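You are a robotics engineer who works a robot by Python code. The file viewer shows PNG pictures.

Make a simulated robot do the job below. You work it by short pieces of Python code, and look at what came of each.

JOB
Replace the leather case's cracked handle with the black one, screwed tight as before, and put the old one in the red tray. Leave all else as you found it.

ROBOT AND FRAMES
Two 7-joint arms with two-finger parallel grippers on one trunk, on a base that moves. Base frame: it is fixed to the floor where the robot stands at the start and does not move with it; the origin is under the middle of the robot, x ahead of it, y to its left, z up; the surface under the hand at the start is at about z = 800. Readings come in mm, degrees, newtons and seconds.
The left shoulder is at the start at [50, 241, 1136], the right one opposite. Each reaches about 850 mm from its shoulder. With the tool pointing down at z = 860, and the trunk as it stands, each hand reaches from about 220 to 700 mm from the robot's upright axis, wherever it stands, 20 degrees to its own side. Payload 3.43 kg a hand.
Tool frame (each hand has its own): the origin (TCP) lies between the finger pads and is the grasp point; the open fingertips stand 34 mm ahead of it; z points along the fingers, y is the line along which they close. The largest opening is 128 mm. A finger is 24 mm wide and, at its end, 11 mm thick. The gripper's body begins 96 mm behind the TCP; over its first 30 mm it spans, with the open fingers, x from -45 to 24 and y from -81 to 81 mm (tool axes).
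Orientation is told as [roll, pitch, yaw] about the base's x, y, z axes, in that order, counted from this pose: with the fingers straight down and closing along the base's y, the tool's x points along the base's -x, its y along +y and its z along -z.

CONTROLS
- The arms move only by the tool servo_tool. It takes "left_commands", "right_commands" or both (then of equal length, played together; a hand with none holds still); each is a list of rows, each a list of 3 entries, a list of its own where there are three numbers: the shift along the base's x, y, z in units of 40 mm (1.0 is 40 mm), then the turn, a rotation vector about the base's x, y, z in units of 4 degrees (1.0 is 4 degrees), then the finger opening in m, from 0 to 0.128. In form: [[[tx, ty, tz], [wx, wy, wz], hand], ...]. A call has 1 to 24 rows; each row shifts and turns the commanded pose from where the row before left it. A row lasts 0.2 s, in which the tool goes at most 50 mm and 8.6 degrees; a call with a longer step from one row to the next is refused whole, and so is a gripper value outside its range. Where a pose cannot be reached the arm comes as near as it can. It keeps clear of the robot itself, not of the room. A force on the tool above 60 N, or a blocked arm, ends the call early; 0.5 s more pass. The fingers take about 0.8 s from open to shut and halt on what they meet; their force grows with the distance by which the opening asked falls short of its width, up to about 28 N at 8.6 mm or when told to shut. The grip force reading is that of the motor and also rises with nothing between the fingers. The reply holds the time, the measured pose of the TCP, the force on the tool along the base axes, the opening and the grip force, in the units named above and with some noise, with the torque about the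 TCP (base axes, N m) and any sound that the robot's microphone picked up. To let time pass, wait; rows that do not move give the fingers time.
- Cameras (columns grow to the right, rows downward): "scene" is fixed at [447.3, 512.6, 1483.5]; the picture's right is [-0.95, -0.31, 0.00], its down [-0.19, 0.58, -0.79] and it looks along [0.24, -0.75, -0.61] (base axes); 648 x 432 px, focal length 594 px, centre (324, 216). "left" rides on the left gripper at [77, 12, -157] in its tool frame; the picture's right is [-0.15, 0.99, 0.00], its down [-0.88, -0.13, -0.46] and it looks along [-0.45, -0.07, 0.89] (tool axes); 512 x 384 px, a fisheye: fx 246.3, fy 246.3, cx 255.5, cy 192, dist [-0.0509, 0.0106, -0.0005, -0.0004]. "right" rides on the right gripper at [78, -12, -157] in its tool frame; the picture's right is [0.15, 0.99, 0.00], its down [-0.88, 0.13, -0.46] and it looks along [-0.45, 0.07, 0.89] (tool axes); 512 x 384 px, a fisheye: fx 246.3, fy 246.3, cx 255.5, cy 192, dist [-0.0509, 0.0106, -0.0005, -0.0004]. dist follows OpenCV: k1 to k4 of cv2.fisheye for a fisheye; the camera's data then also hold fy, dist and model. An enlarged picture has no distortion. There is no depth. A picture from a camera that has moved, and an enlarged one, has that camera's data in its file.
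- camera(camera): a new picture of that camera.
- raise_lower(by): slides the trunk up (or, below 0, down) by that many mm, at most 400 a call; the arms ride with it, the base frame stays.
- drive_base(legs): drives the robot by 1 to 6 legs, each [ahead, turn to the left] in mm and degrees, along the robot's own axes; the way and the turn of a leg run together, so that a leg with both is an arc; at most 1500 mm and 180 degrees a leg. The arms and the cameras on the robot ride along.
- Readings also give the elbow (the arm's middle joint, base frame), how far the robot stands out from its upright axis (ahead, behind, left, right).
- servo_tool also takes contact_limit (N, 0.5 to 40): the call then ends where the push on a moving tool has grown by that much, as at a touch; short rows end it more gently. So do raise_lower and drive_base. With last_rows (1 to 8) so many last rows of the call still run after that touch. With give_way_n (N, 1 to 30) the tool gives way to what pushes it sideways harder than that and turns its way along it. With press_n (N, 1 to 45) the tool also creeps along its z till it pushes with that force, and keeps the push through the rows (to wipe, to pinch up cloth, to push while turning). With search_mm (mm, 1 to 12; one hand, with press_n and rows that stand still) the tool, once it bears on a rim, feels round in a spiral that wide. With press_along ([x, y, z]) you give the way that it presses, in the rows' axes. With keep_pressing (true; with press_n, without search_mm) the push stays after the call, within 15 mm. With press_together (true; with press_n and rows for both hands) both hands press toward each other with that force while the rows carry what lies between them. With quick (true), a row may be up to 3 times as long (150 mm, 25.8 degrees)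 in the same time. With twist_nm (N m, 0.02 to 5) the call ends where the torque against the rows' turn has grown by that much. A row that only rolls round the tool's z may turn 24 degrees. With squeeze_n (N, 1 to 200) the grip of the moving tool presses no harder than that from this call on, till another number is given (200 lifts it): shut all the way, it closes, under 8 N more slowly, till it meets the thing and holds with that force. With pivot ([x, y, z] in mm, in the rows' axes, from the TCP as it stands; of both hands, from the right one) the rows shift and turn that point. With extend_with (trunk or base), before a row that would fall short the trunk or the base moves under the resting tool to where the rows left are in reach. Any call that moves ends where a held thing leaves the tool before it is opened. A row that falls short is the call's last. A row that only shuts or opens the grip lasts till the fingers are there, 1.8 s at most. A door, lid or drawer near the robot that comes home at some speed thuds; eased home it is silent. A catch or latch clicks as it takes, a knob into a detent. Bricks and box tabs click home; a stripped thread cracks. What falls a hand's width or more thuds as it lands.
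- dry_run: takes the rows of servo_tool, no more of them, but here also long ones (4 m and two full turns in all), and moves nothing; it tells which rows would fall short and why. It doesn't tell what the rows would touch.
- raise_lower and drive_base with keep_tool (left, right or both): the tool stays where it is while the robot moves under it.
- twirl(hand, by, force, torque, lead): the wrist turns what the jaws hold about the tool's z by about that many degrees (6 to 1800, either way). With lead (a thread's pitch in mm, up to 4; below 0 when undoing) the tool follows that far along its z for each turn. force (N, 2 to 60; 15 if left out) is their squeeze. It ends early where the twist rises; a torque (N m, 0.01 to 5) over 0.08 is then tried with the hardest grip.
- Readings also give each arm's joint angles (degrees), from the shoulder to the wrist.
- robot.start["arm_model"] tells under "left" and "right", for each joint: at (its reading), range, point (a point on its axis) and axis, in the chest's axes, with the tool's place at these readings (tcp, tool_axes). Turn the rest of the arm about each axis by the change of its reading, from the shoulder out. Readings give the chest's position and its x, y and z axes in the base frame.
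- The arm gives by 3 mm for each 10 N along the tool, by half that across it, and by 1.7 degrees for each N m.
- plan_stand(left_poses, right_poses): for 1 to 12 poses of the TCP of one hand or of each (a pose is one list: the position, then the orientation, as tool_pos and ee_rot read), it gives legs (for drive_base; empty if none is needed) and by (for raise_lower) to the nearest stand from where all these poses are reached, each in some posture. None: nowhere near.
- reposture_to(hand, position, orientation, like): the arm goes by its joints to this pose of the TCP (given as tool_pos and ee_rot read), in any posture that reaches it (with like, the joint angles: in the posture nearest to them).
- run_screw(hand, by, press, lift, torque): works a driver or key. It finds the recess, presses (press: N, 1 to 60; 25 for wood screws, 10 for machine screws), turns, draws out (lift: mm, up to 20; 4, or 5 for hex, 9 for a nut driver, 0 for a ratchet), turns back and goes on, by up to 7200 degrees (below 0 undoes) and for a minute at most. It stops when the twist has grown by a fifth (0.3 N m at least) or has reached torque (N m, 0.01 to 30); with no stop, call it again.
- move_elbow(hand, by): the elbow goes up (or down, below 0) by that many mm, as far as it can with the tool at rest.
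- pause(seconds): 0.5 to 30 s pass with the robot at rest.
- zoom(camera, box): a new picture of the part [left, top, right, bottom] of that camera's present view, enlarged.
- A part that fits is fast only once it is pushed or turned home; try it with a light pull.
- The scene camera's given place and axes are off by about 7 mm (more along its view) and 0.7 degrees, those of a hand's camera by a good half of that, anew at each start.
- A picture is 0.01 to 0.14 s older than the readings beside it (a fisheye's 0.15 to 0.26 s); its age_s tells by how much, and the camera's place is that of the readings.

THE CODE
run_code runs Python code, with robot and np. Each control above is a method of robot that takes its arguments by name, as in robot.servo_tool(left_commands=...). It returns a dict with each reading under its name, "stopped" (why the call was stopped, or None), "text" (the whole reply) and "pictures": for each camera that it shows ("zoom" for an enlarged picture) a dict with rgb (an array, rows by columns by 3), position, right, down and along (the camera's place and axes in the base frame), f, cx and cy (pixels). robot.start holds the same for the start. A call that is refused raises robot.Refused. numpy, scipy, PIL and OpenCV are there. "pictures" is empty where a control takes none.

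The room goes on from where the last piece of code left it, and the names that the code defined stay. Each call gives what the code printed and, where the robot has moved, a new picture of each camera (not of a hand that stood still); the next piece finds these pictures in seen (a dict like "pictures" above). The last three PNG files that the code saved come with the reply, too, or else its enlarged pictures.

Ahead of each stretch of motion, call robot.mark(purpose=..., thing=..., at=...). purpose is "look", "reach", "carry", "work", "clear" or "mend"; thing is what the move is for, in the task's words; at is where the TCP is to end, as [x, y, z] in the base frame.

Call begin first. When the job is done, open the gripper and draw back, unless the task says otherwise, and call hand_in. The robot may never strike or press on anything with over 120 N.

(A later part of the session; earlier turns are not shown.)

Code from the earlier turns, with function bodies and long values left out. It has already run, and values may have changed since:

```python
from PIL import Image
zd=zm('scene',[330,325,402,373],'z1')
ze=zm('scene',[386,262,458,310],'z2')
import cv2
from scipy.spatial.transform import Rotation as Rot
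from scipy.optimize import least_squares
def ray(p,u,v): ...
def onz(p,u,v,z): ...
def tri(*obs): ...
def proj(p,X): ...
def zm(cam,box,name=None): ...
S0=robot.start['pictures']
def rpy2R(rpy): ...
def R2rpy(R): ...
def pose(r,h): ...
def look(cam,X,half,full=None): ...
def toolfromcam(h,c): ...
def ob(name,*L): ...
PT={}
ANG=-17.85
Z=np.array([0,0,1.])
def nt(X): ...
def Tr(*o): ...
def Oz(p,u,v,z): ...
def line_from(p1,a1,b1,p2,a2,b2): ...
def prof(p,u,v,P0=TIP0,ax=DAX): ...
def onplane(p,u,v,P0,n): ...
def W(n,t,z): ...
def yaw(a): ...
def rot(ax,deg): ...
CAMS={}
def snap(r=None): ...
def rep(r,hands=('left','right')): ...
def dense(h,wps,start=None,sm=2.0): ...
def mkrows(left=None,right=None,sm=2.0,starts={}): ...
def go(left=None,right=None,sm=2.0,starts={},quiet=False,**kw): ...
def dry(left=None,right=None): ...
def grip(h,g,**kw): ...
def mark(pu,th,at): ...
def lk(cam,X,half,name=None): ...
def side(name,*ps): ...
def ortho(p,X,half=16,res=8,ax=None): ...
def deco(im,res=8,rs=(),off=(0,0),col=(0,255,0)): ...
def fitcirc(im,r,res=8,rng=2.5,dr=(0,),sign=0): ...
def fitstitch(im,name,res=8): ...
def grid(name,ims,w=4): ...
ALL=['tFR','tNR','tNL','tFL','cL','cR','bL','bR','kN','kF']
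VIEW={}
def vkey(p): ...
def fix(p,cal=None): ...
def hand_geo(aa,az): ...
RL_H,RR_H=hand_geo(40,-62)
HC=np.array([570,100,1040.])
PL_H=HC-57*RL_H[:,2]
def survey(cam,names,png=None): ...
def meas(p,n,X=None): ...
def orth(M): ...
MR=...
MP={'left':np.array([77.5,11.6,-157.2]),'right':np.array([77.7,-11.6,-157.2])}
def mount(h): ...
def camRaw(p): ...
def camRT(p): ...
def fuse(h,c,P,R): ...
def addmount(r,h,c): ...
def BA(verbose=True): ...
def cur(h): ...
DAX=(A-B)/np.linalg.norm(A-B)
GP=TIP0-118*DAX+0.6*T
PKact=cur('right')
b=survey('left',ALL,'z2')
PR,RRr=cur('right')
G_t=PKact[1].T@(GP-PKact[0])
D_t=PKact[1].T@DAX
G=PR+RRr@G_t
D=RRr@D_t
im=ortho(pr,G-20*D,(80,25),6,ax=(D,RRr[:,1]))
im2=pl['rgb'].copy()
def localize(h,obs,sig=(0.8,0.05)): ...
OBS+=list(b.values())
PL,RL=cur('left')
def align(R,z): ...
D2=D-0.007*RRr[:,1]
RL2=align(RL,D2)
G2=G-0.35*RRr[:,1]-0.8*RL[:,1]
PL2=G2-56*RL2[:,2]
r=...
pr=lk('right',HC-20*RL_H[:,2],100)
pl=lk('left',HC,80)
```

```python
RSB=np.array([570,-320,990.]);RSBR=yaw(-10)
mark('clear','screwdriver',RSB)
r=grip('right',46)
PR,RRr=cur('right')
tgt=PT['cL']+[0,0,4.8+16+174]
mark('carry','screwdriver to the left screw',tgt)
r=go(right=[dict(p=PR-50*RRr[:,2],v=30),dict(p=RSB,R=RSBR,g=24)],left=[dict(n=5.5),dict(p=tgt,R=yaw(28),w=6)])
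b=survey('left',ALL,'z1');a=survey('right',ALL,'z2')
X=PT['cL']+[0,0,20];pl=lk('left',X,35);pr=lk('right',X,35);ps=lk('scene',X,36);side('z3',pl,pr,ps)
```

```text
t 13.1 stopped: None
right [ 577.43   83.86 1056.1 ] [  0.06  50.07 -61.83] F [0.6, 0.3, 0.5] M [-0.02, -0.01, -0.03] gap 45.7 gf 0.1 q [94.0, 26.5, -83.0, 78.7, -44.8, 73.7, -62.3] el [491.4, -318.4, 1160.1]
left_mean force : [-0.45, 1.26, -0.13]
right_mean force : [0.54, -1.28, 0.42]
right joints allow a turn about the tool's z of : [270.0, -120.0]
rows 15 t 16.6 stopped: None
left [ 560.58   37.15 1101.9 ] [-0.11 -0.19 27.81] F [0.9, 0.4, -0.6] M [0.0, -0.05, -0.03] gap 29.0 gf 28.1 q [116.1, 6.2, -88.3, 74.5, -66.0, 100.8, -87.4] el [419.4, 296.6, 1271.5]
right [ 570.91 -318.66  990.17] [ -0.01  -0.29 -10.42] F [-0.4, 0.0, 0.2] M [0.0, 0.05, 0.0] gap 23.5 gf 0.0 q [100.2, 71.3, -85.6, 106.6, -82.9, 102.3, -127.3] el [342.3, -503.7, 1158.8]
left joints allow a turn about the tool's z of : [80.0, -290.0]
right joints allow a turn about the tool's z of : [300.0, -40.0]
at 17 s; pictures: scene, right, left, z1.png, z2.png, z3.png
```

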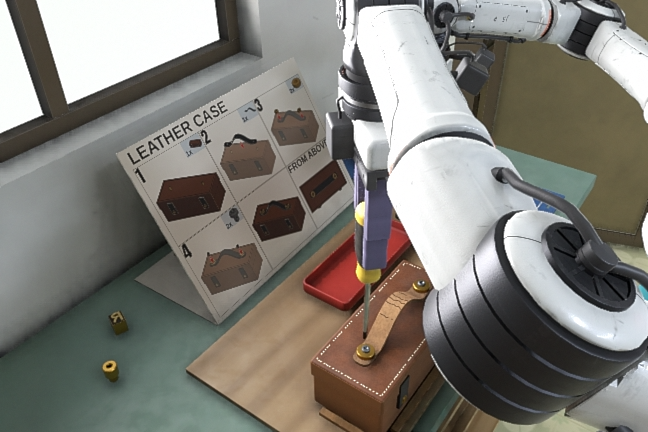

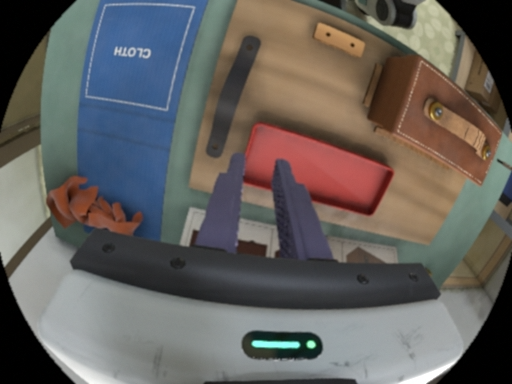

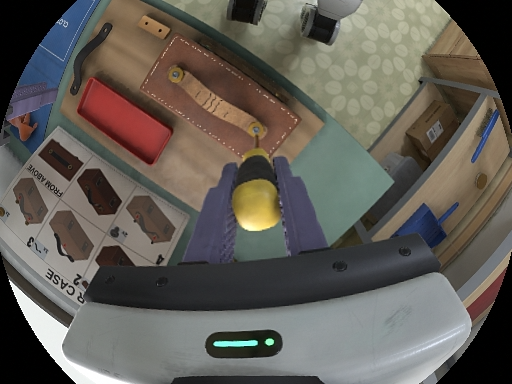

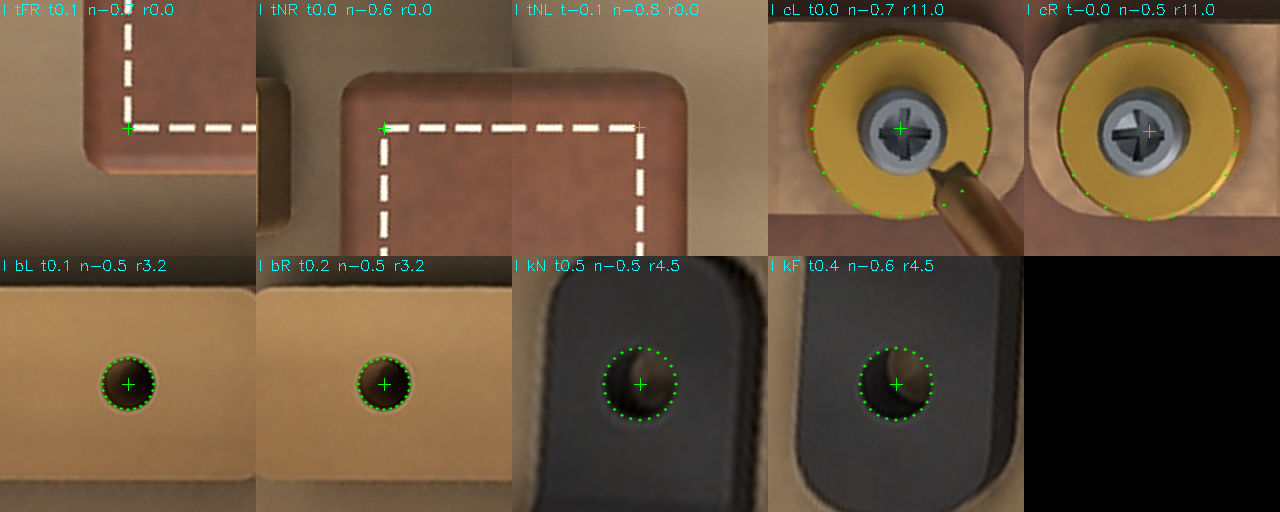

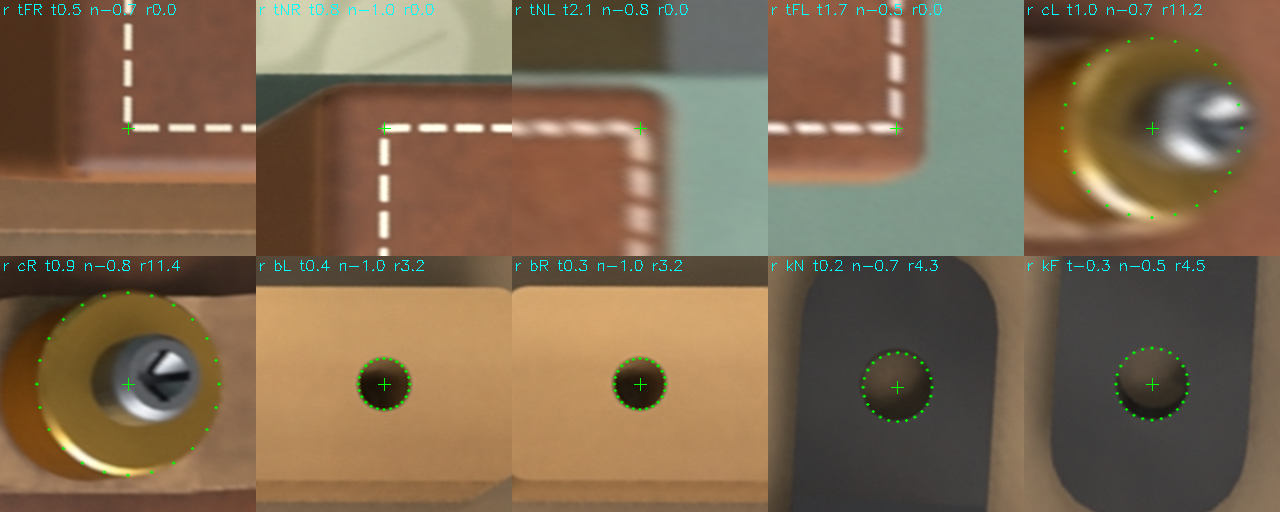

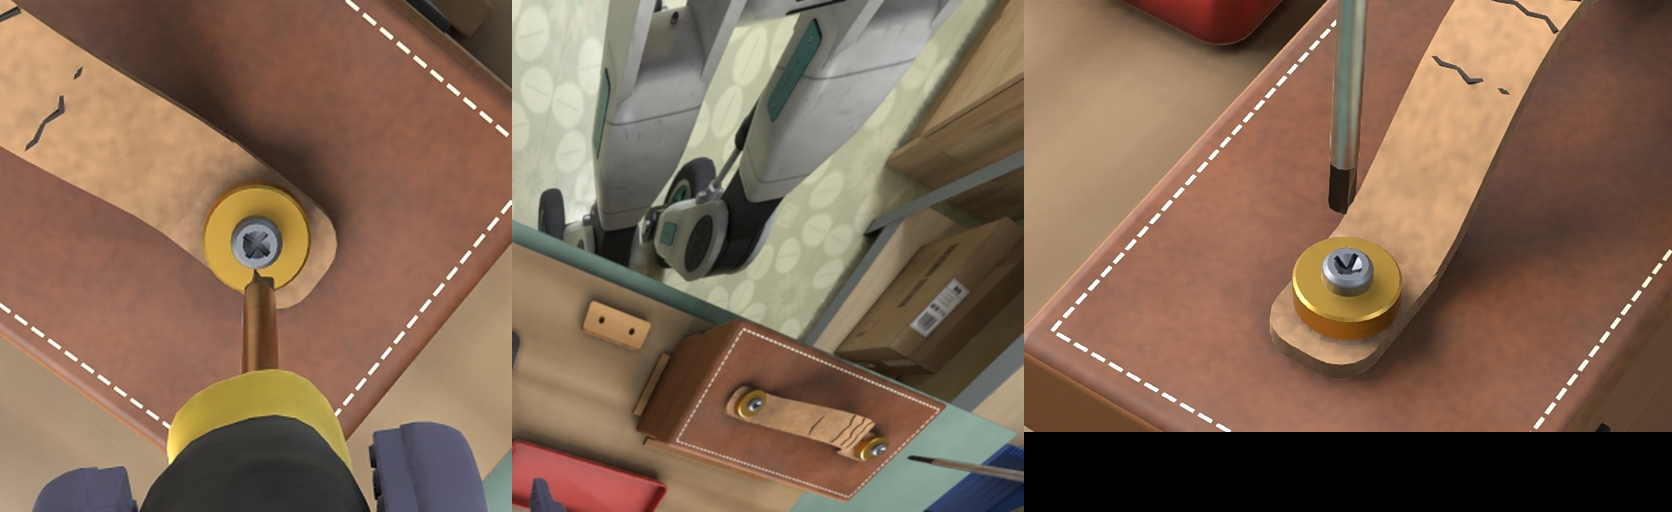

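```python
a.pop('cL');OBS+=list(a.values())+list(b.values());BA()
def shaft(p,P0,ax,ss,wid=6):
    q=fix(p);n=np.cross(P0-q['position'],ax);n/=np.linalg.norm(n);return ortho(p,P0,(wid,ss),8,ax=(n,ax)),n
X,e=Tr((pl,256,269),(pr,908-512,458),(ps,1342-1024,214));PL,RL=cur('left');print('tip',X,e,'tool',RL.T@(X-PL))
u,v=proj(fix(CAMS['right']),X);print(u,v)
pr=zm('right',[u-22,v-20,min(512,u+18),v+20]);ps=lk('scene',X+[0,0,45],45)
ims=[]
for p in (pl,pr,ps):
    im,n=shaft(p,X+[0,0,30],-Z,56,12);print(n)
    for x in (96-24,96,96+24): cv2.line(im,(x,0),(x,896),(0,255,0),1)
    cv2.line(im,(0,(56+30)*8),(192,(56+30)*8),(0,255,0),1);ims.append(im)
side('z1',*ims)
```

```text
bL [ 445.99 -188.93  822.87] [482.43 -43.13] [0.38 0.35 0.59]
bR [ 434.9  -223.07  822.86] [482.34 -79.02] [0.39 0.38 0.6 ]
brdNL [522.96 160.17 810.63] [448.69 312.76] [0.45 0.45 0.79]
brdNR [ 362.67 -332.15  810.64] [ 447.03 -205.  ] [0.5  0.56 0.79]
cL [561.49  35.96 906.49] [523.44 206.34] [0.32 0.27 0.48]
cR [ 516.3  -102.67  906.5 ] [522.92  60.53] [0.31 0.29 0.47]
clothFL [ 534.94 -446.82  802.65] [ 646.16 -261.34] [0.78 2.07 1.78]
clothFR [ 485.87 -597.48  802.65] [ 645.62 -419.79] [0.77 2.58 1.78]
kF [ 592.06 -378.44  814.97] [ 679.56 -178.74] [0.51 0.54 0.71]
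kN [ 456.18 -325.45  815.  ] [ 533.98 -169.96] [0.44 0.47 0.7 ]
tFL [619.26  59.12 896.13] [571.33 246.1 ] [0.35 0.29 0.49]
tFR [ 549.45 -155.41  896.03] [570.63  20.49] [0.34 0.31 0.49]
tNL [528.05  88.86 896.12] [475.39 246.44] [0.31 0.28 0.48]
tNR [ 458.2  -125.73  896.07] [474.69  20.77] [0.32 0.3  0.48]
tip0 [774.79  49.94 816.05] [722.19 285.03] [0.93 0.51 1.12]
 res tool left [0.38 0.11 0.13]
 res tool right [-0.27  0.1  -0.15]
view rms [0.57 0.37 0.55 0.01 0.03 0.02]
{'scene': array([ -5.22,  -1.31, -11.72,   0.69,  -0.6 ,   0.69]), 'left': array([-1.  , -1.38,  0.  ,  0.06, -0.14, -0.07]), 'right': array([-3.29,  0.57,  3.95, -0.16,  0.12, -0.1 ])} 39.92773454842425
tip [562.92  36.94 928.7 ] [1.26 1.53 0.86] tool [ -1.03  -0.63 173.45]
496.29964041598174 159.21305845963224
[-0.33  0.94  0.  ]
[-0.98  0.19  0.  ]
[ 0.97  0.23 -0.  ]
at 17 s; pictures: z1.png
```

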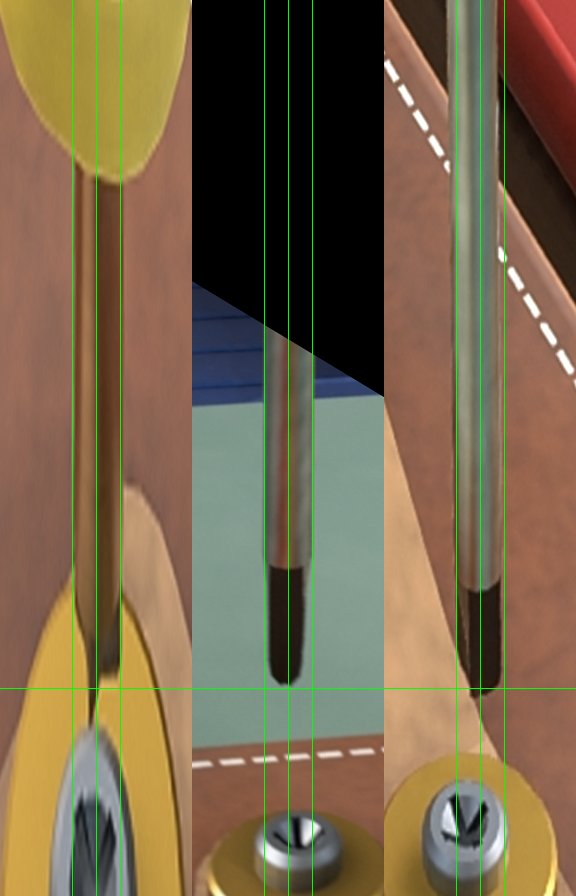

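```python
TIPT=RL.T@(X+[0,0.2,0]-PL);print(TIPT)
Rv=yaw(28);tg=PT['cL']+[0,0,4.9+5.5]-Rv@TIPT
mark('work','left screw',tg)
r=go(left=[dict(p=tg,R=Rv,v=10)],sm=1)
r=robot.run_screw(hand='left',by=-540,press=14,lift=4);snap(r);print(r['text'])
X=PT['cL']+[0,0,8];pl=lk('left',X,35);ps=lk('scene',X,24);side('z3',pl,ps)
```

```text
[ -1.13  -0.45 173.45]
rows 3 t 17.7 stopped: None
left [ 560.08   36.13 1089.21] [-0.06 -0.11 27.77] F [0.0, 0.5, -1.1] M [-0.02, 0.01, -0.02] gap 29.0 gf 27.9 q [114.9, 6.5, -88.8, 75.9, -66.8, 99.5, -86.7] el [418.6, 296.4, 1265.3]
left joints allow a turn about the tool's z of : [90.0, -290.0]
t: 60.1
left_tool_pos: [562.0, 36.5, 1083.6]
left_ee_rot: [0.2, 0.8, 51.2]
left_contact_force: [-0.3, -0.5, -1.2]
left_moment: [-0.1, -0.03, 0.01]
left_finger_gap: 29.0
left_gripper_force: 28.0
left_joint angles: [112.6, 6.5, -86.6, 75.6, -68.6, 100.9, -62.9]
left_elbow: [425.4, 296.8, 1255.0]
right_tool_pos: [570.9, -318.6, 990.7]
right_ee_rot: [0.0, -0.3, -10.5]
right_contact_force: [-0.8, 0.4, 0.5]
right_moment: [0.0, -0.05, 0.0]
right_finger_gap: 23.5
right_gripper_force: 0.1
right_joint angles: [100.3, 71.3, -85.5, 106.6, -82.8, 102.5, -127.2]
right_elbow: [339.9, -502.4, 1156.3]
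trunk travel left (down, up): [-307.0, 94.0]
robot x, y, heading: [119.5, 10.1, 6.0]
stands out: [507.0, 280.0, 316.0, 591.0]
chest position: [119.0, 5.3, 1135.6]
chest axes: [[0.9943, 0.1069, -0.0001], [-0.1069, 0.9943, 0.0001], [0.0001, -0.0001, 1.0]]
turned: -538.0
at 60 s; pictures: scene, left, z3.png
```

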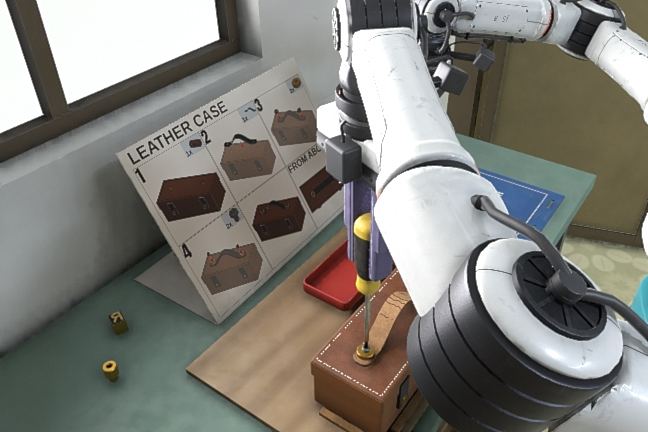

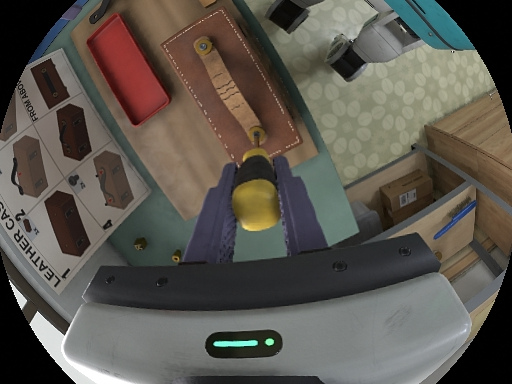

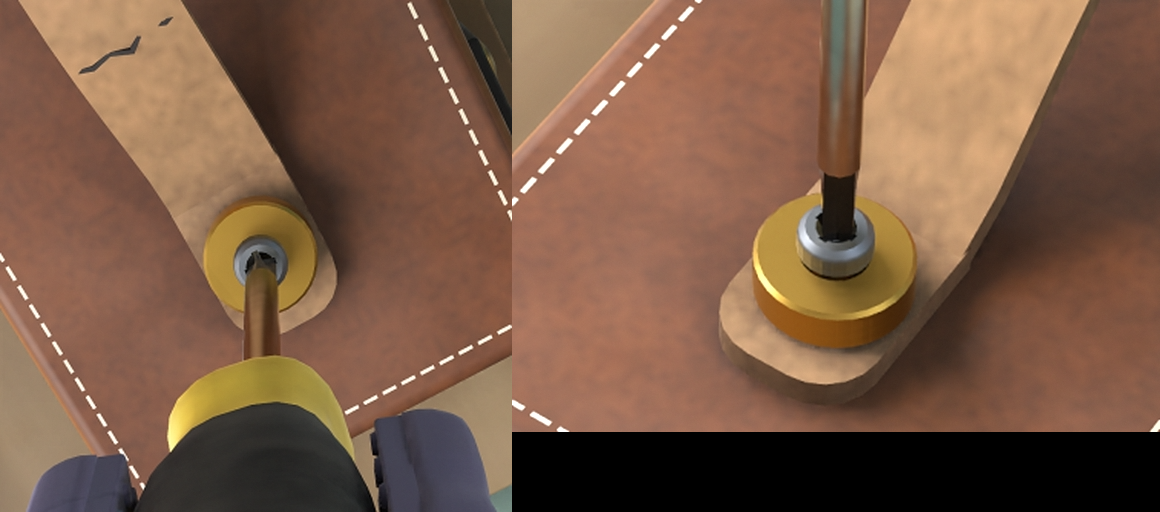

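```python
def elev(p,X,hw=14,hh=14,res=16,marks=(0,)):
    q=fix(p);n=np.cross(X-q['position'],Z);n/=np.linalg.norm(n);im=ortho(p,X,(hw,hh),res,ax=(n,-Z))
    for k in range(-hh,hh+1):
        y=int((hh-k)*res);cv2.line(im,(int(hw*res)-(8 if k%5==0 else 3),y),(int(hw*res)+(8 if k%5==0 else 3),y),(0,255,0),1)
        if k%5==0: cv2.putText(im,str(k),(2,y+4),0,0.4,(0,255,0),1)
    return im
side('z1',elev(zd,PT['cL']),elev(ps,PT['cL']))
PL,RL=cur('left');Rv=yaw(28);tg=PT['cR']+[0,0,4.9+5.5]-Rv@TIPT
dry(left=[dict(p=PL+[0,0,20]),dict(p=PL+[-5,-15,45]),dict(p=tg+[5,15,40],R=Rv),dict(p=tg),dict(R=yaw(90)),dict(R=yaw(0))])
```

```text
left hand would fall short: row 3, 4, 5, 6 (row 3: the arm would meet the robot's body; short by 5.0 mm and 1.0 degrees; the last pose is in reach with the trunk moved by 50.0 mm; with extend_with the robot looks for a place from which the rows are in reach)
at 60 s; pictures: scene, z1.png
```

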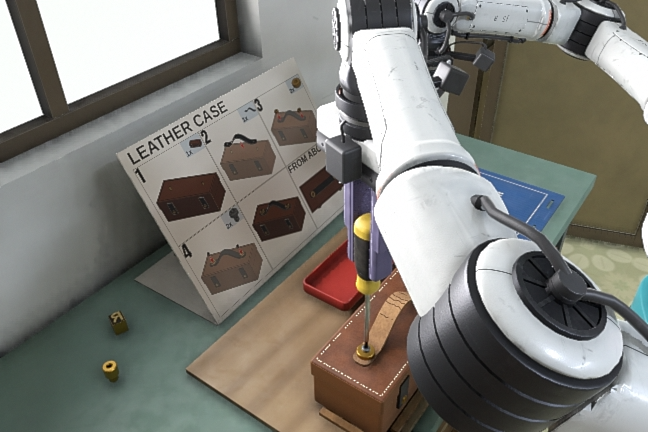

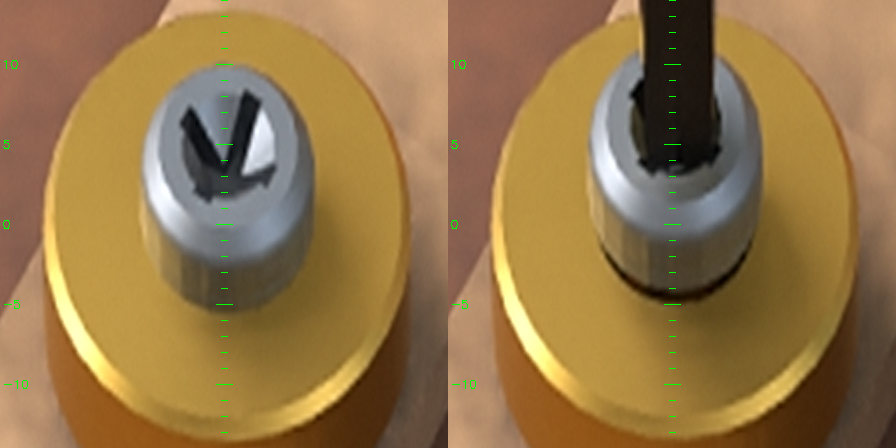

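```python
mark('carry','screwdriver to the right screw',tg)
r=robot.raise_lower(by=65);snap(r);rep(r)
dry(left=[dict(p=tg+[5,15,45],R=Rv),dict(p=tg),dict(R=yaw(120)),dict(R=yaw(0)),dict(p=tg+[0,-8,0],R=rot([1,0,0],3)@yaw(30))])
```

```text
t 61.5 stopped: None
left [ 561.36   35.25 1148.32] [ 0.36  0.57 51.29] F [-1.3, 0.1, -0.5] M [-0.06, 0.02, -0.02] gap 29.0 gf 28.7 q [112.7, 6.4, -86.7, 75.6, -68.6, 100.9, -62.8] el [424.2, 295.2, 1320.8]
right [ 570.39 -319.26 1054.36] [ -0.04  -0.2  -10.43] F [0.4, 0.2, 0.0] M [0.02, -0.04, 0.02] gap 23.5 gf 0.0 q [100.5, 71.4, -85.8, 106.7, -82.8, 102.4, -127.2] el [338.9, -500.5, 1220.7]
left hand would fall short: row 5 (row 5: the arm would meet the robot's body; short by 4.0 mm and 15.0 degrees; no clear posture reaches the last pose from here; it does with the tool turned by [-13.0, -8.0, 0.0] degrees about the base axes; with extend_with the robot looks for a place from which the rows are in reach)
at 61 s; pictures: scene, right, left
```

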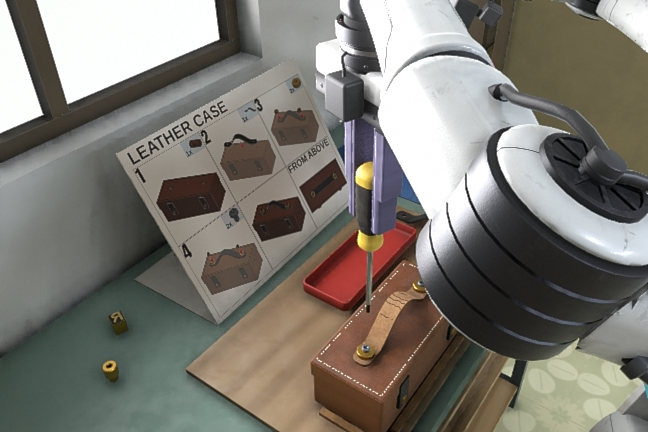

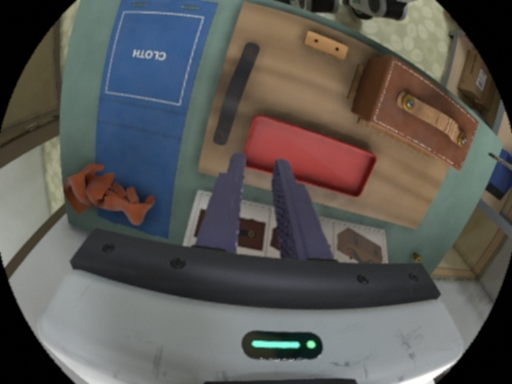

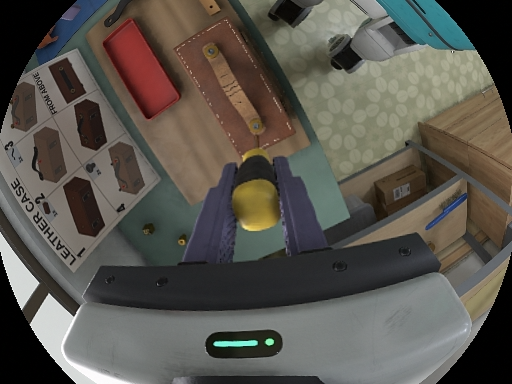

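```python
for dy in (5,10,15,25):
    print(dy,end=' ');dry(left=[dict(p=tg+[5,15,45],R=Rv),dict(p=tg),dict(p=tg+[0,-dy,0])])
print('right away');dry(left=[{},dict(p=tg+[5,15,45],R=Rv),dict(p=tg),dict(p=tg+[0,-25,0])],right=[dict(p=[520,-450,1000])])
print('right away');dry(left=[{},dict(p=tg+[5,15,45],R=Rv),dict(p=tg),dict(p=tg+[0,-50,0])],right=[dict(p=[520,-450,1000])])
```

```text
5 every row is in reach
10 every row is in reach
15 left hand would fall short: row 3 (row 3: the arm would meet the robot's body; short by 5.0 mm and 0.0 degrees; no clear posture reaches the last pose from here; it does with the tool turned by [-13.0, -7.0, 0.0] degrees about the base axes; with extend_with the robot looks for a place from which the rows are in reach)
25 left hand would fall short: row 3 (row 3: the arm would meet the robot's body; short by 15.0 mm and 0.0 degrees; no clear posture reaches the last pose from here; it does with the tool turned by [-13.0, -7.0, 0.0] degrees about the base axes; with extend_with the robot looks for a place from which the rows are in reach)
right away
left hand would fall short: row 4 (row 4: the arm would meet the robot's body; short by 14.0 mm and 0.0 degrees; no clear posture reaches the last pose from here; it does with the tool turned by [-13.0, -7.0, 0.0] degrees about the base axes; with extend_with the robot looks for a place from which the rows are in reach)
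right away
left hand would fall short: row 4 (row 4: the arm would meet the robot's body; short by 39.0 mm and 0.0 degrees; no clear posture reaches the last pose from here; it does with the tool turned by [-13.0, -7.0, 0.0] degrees about the base axes; with extend_with the robot looks for a place from which the rows are in reach)
at 61 s; pictures: scene
```

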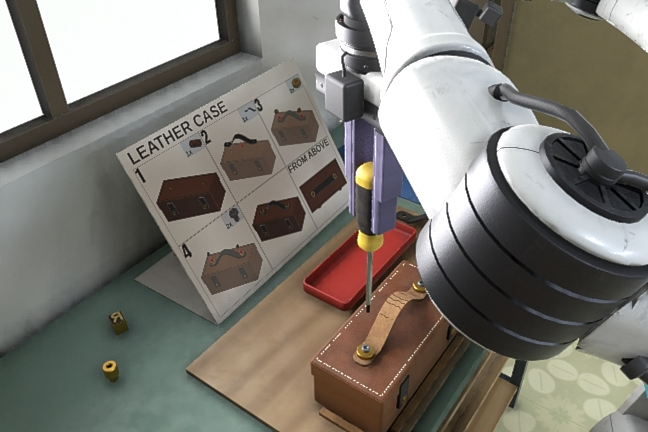

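```python
r=robot.drive_base(legs=[[0,-3]]);snap(r);print(r['robot x, y, heading'])
Rv=yaw(28);tg=PT['cR']+[0,0,4.9+7]-Rv@TIPT
r=go(left=[dict(p=tg+[2,6,40],R=Rv,v=35),dict(p=tg,v=18)])
b=survey('left',[n for n in ALL if n[0]!='c'],'z1');a=survey('right',[n for n in ALL if n[0]!='c'],'z2');localize('left',b);localize('right',a)
X=PT['cR']+[0,0,10];pl=lk('left',X,35);pr=lk('right',X,30);ps=lk('scene',X,24)
PL,RL=cur('left');print('tip',PL+RL@TIPT-PT['cR'])
side('z3',elev(pl,PT['cR']+[0,0,8],10,20,12),elev(pr,PT['cR']+[0,0,8],10,20,12),pl,pr)
```

```text
[121.2, 5.3, 3.3]
rows 8 t 64.7 stopped: None
left [ 515.23 -104.35 1091.09] [-0.24  0.03 27.87] F [-0.2, -1.4, -1.5] M [-0.03, -0.02, 0.01] gap 29.0 gf 27.9 q [108.2, -10.8, -87.1, 71.4, -72.9, 94.9, -71.8] el [444.5, 188.8, 1292.1]
left joints allow a turn about the tool's z of : [100.0, -210.0]
loc left shift [ 0.17  0.72 -0.33] rot [-0.01  0.01 -0.01] cost 1.5
loc right shift [ 0.15  0.26 -0.58] rot [ 0.02 -0.06 -0.01] cost 2.7
tip [ 0.63 -1.47 10.82]
at 65 s; pictures: scene, right, left, z1.png, z2.png, z3.png
```

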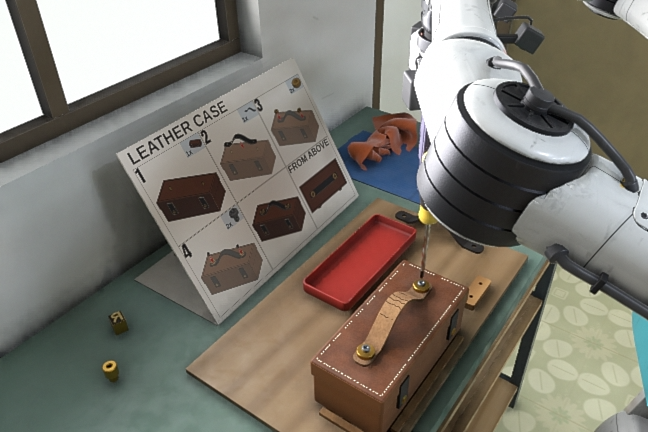

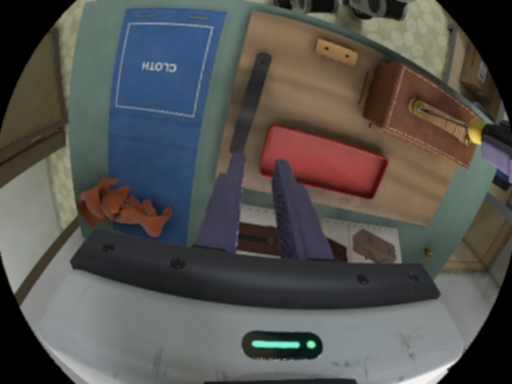

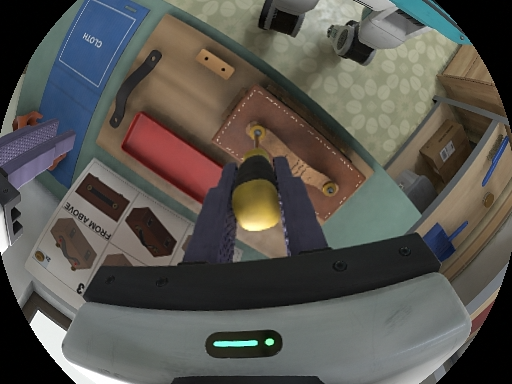

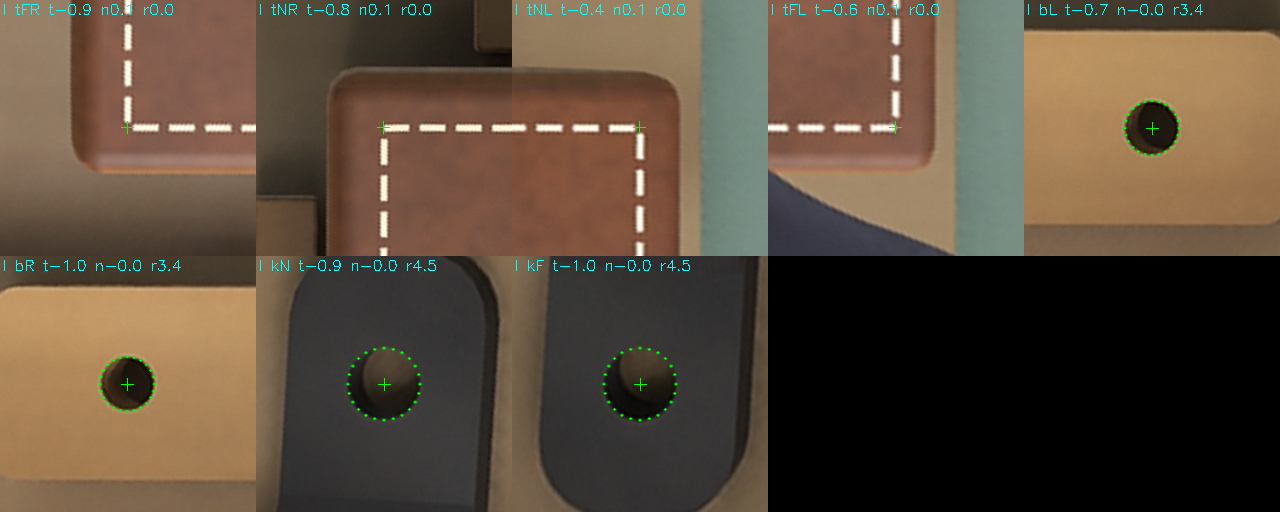

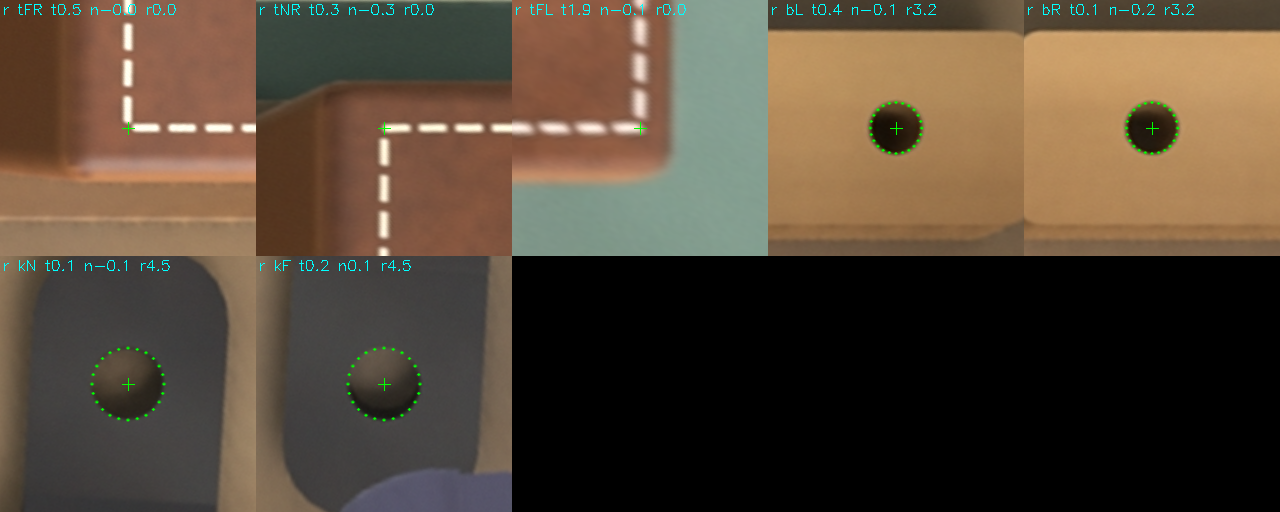

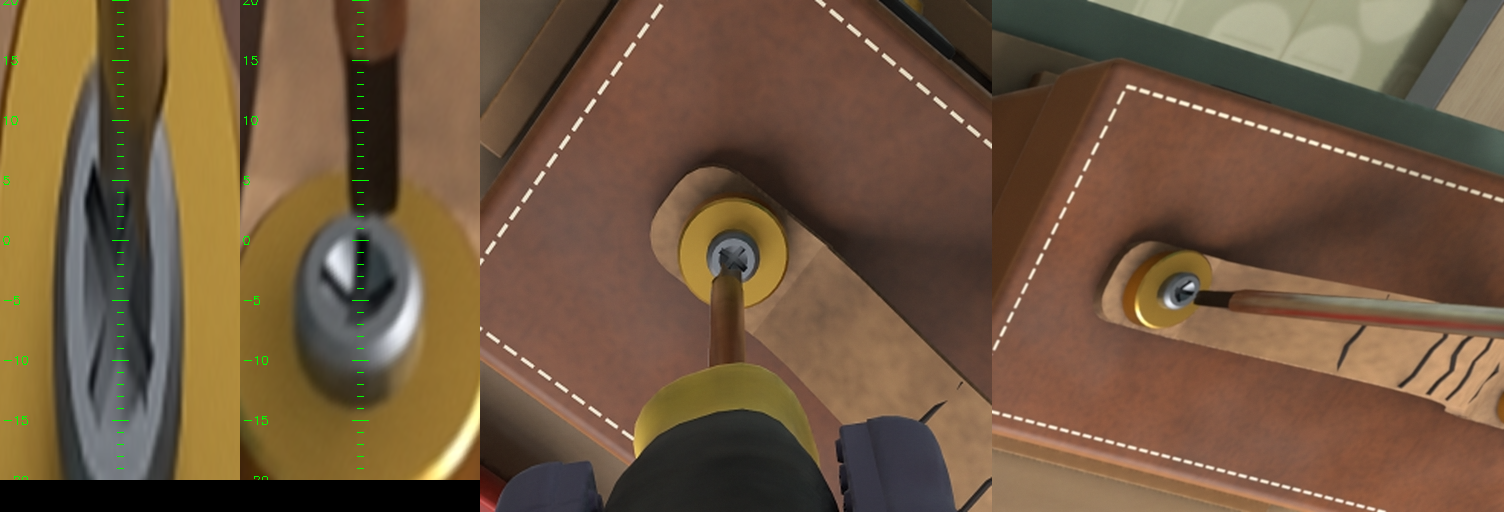

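```python
OBS+=list(a.values())+list(b.values())
tg=PT['cR']+[0,0,4.9+4.5]-Rv@TIPT
mark('work','right screw',tg)
r=go(left=[dict(p=tg,R=Rv,v=10)],sm=1,quiet=True)
r=robot.run_screw(hand='left',by=-540,press=14,lift=4);snap(r);rep(r)
X=PT['cR']+[0,0,8];pl=lk('left',X,35);ps=lk('scene',X,24);side('z3',pl,elev(ze,PT['cR']),elev(ps,PT['cR']))
```

```text
t 110.2 stopped: None
left [ 515.4  -102.34 1084.34] [ -0.09   0.52 141.55] F [-0.2, -0.5, -0.7] M [-0.02, -0.03, 0.0] gap 29.0 gf 27.9 q [109.3, -10.3, -89.7, 72.5, -71.3, 92.4, 41.8] el [442.9, 190.9, 1299.7]
right [ 552.58 -342.63 1056.  ] [  0.14  -0.29 -13.46] F [-0.7, -0.1, -0.6] M [-0.02, 0.0, -0.02] gap 23.5 gf 0.0 q [100.6, 71.3, -85.7, 106.6, -82.7, 102.5, -127.2] el [316.7, -512.8, 1224.5]
turned : -538.0
at 110 s; pictures: scene, left, z3.png
```

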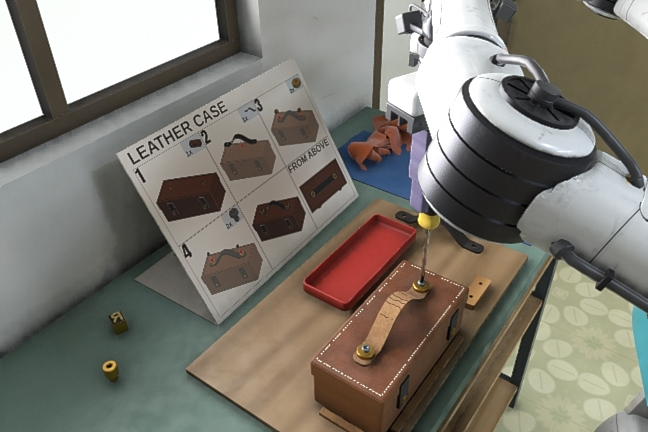

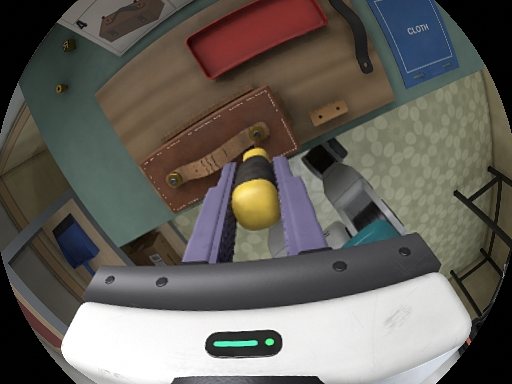

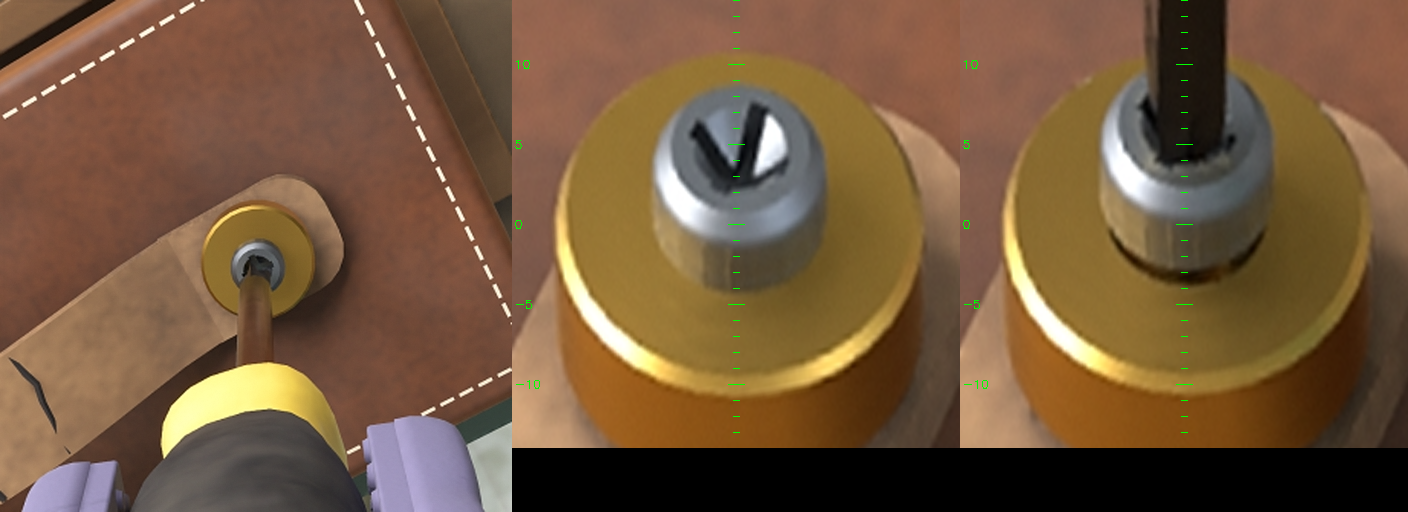

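```python
import glob,json
fs=sorted(glob.glob('*left*.png')+glob.glob('*right*.png'));print(fs)
im=Image.open(fs[0]);print(im.info)
```

```text
[]
Traceback (most recent call last):
  File "code35", line 4, in <module>
    im=Image.open(fs[0]);print(im.info)
                  ~~^^^
IndexError: list index out of range
at 110 s; pictures: none, as the robot has not moved
```

```python
VW={}
for o in OBS: VW.setdefault(vkey(o[1]),o[1])
def full(p):
    q=dict(S0[p['cam']]);q.update({k:p[k] for k in('position','right','down','along')});return q
LV=[full(p) for k,p in VW.items() if k[0]=='left'];print([p['position'] for p in LV])
print('tin',Tr((LV[0],481,98),(LV[1],475,97),(LV[4],481,180)))
print('pan tip',Tr((LV[0],467,135),(LV[1],458,129),(LV[4],456,206)))
z=Tr((LV[0],467,135),(LV[1],458,129),(LV[4],456,206))[0][2]-10
print('board edge',Oz(LV[1],425,45,z),Oz(LV[1],405,150,z),Oz(LV[1],388,197,z))
print('upper',[Oz(LV[1],480,240,zz) for zz in (900,1000,1100)])
```

```text
[array([ 350.1,  115.1, 1306. ]), array([ 454.7,  157.3, 1307.2]), array([ 408.4,  320.1, 1257.2]), array([ 406.9,  243.3, 1267.7]), array([ 486. ,   10.1, 1258.7]), array([ 440.6, -130.4, 1248.5])]
tin (array([ 416.77, 1052.39,  588.15]), array([3.66, 4.9 , 2.7 ]))
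pan tip (array([574.07, 933.85, 607.63]), array([2.65, 6.35, 8.34]))
board edge [284.12 729.76 597.63] [671.7  664.62 597.63] [854.74 626.46 597.63]
upper [array([874.24, 905.69, 900.  ]), array([ 770.64,  721.46, 1000.  ]), array([ 667.05,  537.24, 1100.  ])]
at 110 s; pictures: none, as the robot has not moved
```

```python
LPK=np.array([480,250,1000.]);LPR=hand_geo(35,-55)[0];RW=yaw(ANG-90)
PL,RL=cur('left');tg=PT['cR']+[0,0,35]
mark('reach','right screw',tg)
r=go(left=[dict(p=PL+[0,0,22],v=14),dict(p=PL+[0,25,58],R=yaw(134),v=30),dict(p=[495,150,1125],R=hand_geo(14,-15)[0]),dict(p=LPK,R=LPR)],
     right=[dict(n=5),dict(p=tg+[0,-6,40],R=RW),dict(p=tg+[0,0,11],v=18)])
LM=[n for n in ALL if n[0]!='c']
def loc(h,png=None,names=None,keep=False):
    a=survey(h,names or LM,png)
    if a: localize(h,a)
    if keep: OBS.extend(a.values())
    return a
a=loc('right','z1');b=loc('left','z2')
X=PT['cR']+[0,0,10];pl=lk('left',X,22);pr=lk('right',X,40);ps=lk('scene',X,30);side('z3',pl,pr,ps)
print(cur('right')[0]-PT['cR'])
```

```text
rows 21 t 114.8 stopped: None
left [481.01 248.02 999.1 ] [-34.68  -0.22  35.38] F [-0.2, -1.3, -0.5] M [0.02, 0.02, -0.02] gap 29.0 gf 28.5 q [76.4, 86.1, -76.9, 135.3, -85.4, 56.0, -100.3] el [182.8, 558.4, 1190.8]
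right [ 515.25 -103.43  951.46] [   0.3    -0.04 -108.01] F [-0.7, 0.8, 0.3] M [-0.04, 0.0, -0.01] gap 23.5 gf 0.1 q [92.5, 38.4, -94.8, 116.1, -89.9, 86.3, 8.6] el [444.6, -394.7, 1204.1]
left joints allow a turn about the tool's z of : [70.0, -270.0]
right joints allow a turn about the tool's z of : [160.0, -180.0]
loc right shift [ 0.09 -1.03 -0.62] rot [-0.05 -0.04 -0.1 ] cost 77.7
loc left shift [ 1.11  0.96 -0.04] rot [0.01 0.01 0.05] cost 9.9
[-1.11 -1.9  44.4 ]
at 115 s; pictures: scene, right, left, z1.png, z2.png, z3.png
```

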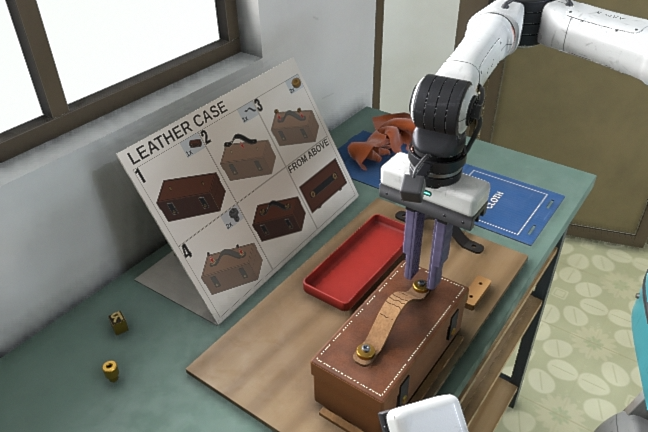

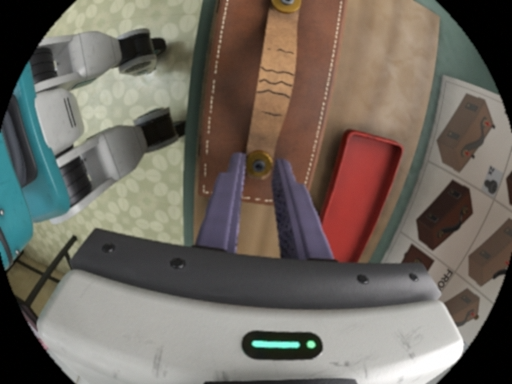

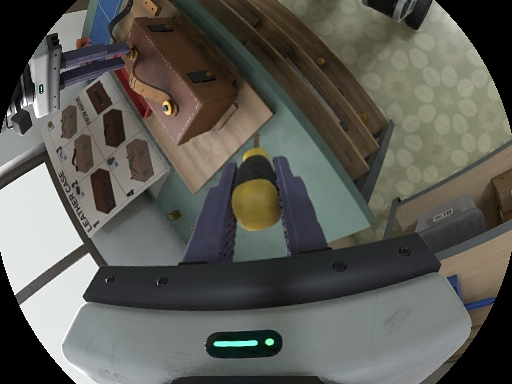

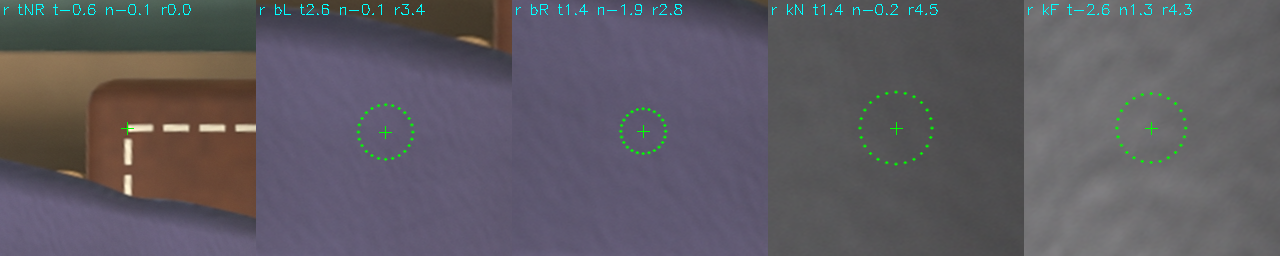

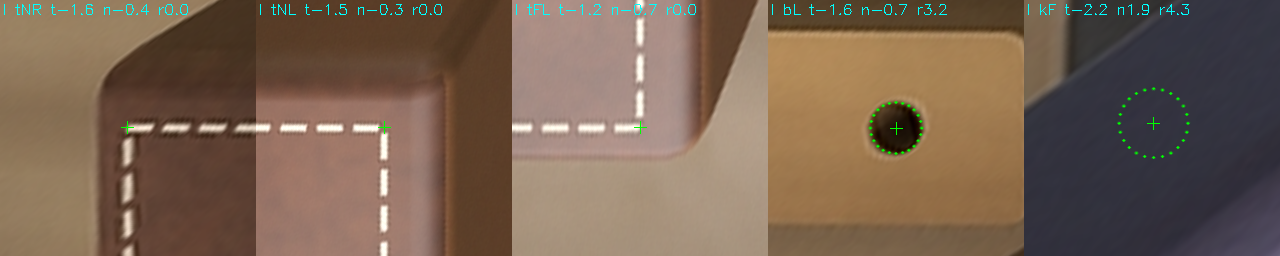

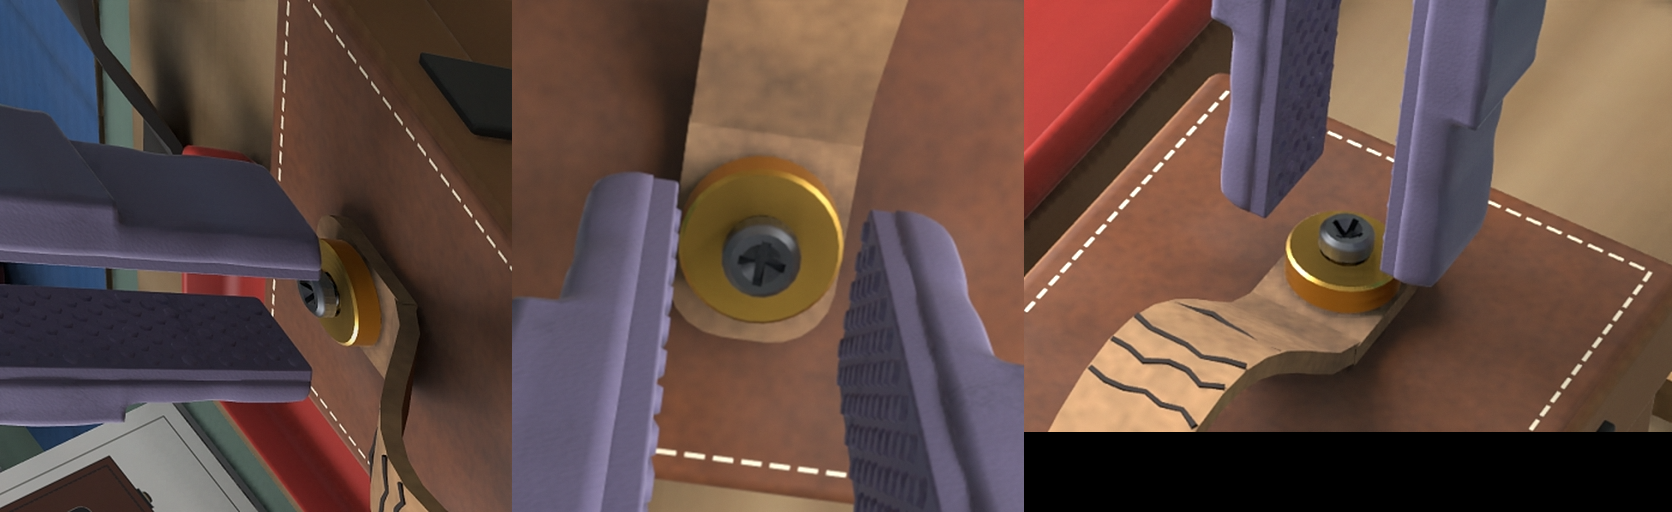

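```python
def lineobs(cam):
    out=[];c=fix(CAMS[cam]);H,Wd=c['rgb'].shape[:2]
    for A_,B_,fr in (('tNR','tNL',(.08,.3,.5,.7,.92)),('tFR','tFL',(.08,.3,.5,.7,.92)),('tNR','tFR',(.15,.5,.85)),('tNL','tFL',(.15,.5,.85))):
        e=PT[B_]-PT[A_];e/=np.linalg.norm(e);m=np.cross(Z,e)
        for f_ in fr:
            X=PT[A_]*(1-f_)+PT[B_]*f_
            if (X-c['position'])@c['along']<20: continue
            u,v=proj(c,X)
            if not(20<u<Wd-20 and 10<v<(H-10 if cam=='scene' else 255)): continue
            p=lk(cam,X,28);im=ortho(p,X,(5,5),8,ax=(e,m)).astype(float)
            pr_=im.min(2).mean(1);g=(np.arange(80)+.5)/8-5;bg=np.median(pr_);col=np.median(im.reshape(-1,3),0)
            w=np.clip(pr_-bg-0.5*(pr_.max()-bg),0,None)
            if pr_.max()-bg<40 or col[0]<col[2]*1.08 or w.sum()==0: continue
            o=w@g/w.sum()
            if np.sqrt(w@(g-o)**2/w.sum())>0.6 or abs(o)>4.2: continue
            out.append((X,e,p)+tuple(proj(fix(p),X+o*m)))
    return out
def ptobs(cam,names):
    out=[];ims=[];c=fix(CAMS[cam]);H,Wd=c['rgb'].shape[:2]
    for n in names:
        if (PT[n]-c['position'])@c['along']<20: continue
        u,v=proj(c,PT[n])
        if not(15<u<Wd-15 and 10<v<(H-10 if cam=='scene' else 255)): continue
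        p=lk(cam,PT[n],30);im=ortho(p,PT[n]).astype(float)
        if n[0]=='b':
            col=np.median(im[70:186,70:186].reshape(-1,3),0)
            if col[0]<col[2]*1.3 or np.percentile(im[100:156,100:156,0],10)>0.5*col[0]: continue
        o,im=meas(p,n);out.append((PT[n],None)+o[1:]);ims.append(im)
    return out,ims
def loc(h,names=('bL','bR'),png=None,sig=(0.7,0.045)):
    k=vkey(CAMS[h]);VIEW[k]=np.zeros(6)
    po,ims=ptobs(h,names);obs=lineobs(h)+po
    if png and ims: grid(png,ims,len(ims))
    def res(v):
        VIEW[k]=v;out=[]
        for X,e,p,u,v_ in obs:
            o,d=ray(fix(p),u,v_);w=X-o;s=0.08+0.0003*np.linalg.norm(w)
            if e is None: out+=list((w-d*(w@d))/s)
            else: n=np.cross(d,e);out.append(w@n/np.linalg.norm(n)/s)
        return np.concatenate([out,v/np.repeat(sig,3)])
    s=least_squares(res,np.zeros(6),loss='soft_l1',f_scale=2);VIEW[k]=s.x
    Rc=camRT(CAMS[h])[1];C=Rc@np.linalg.inv(s.jac.T@s.jac)[:3,:3]@Rc.T
    print('loc',h,len(obs)-len(po),len(po),'shift',Rc@s.x[:3],'sd',np.sqrt(np.diag(C)),'cost',round(s.cost,1))
loc('right',['cR'],'z1');loc('left',['bL'])
PR,RRr=cur('right');print(PR-PT['cR'],R2rpy(RRr))
for L in ([(ps,242,217),(pl,311,369),(pr,360,210)],[(ps,357,273),(pl,320,279),(pr,167,182)]):
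    X,e=Tr(*L);print(RRr.T@(X-PR),e)
```

```text
loc right 8 1 shift [0.51 0.59 0.49] sd [0.18 0.23 0.24] cost 2.0
loc left 15 0 shift [ 0.56  1.05 -0.02] sd [0.36 0.3  0.39] cost 2.8
[-0.53 -0.12 45.43] [   0.31   -0.02 -108.02]
[11.52 12.58 34.21] [0.16 0.04 0.2 ]
[ 11.48 -12.76  34.81] [0.27 0.24 0.16]
at 115 s; pictures: z1.png
```

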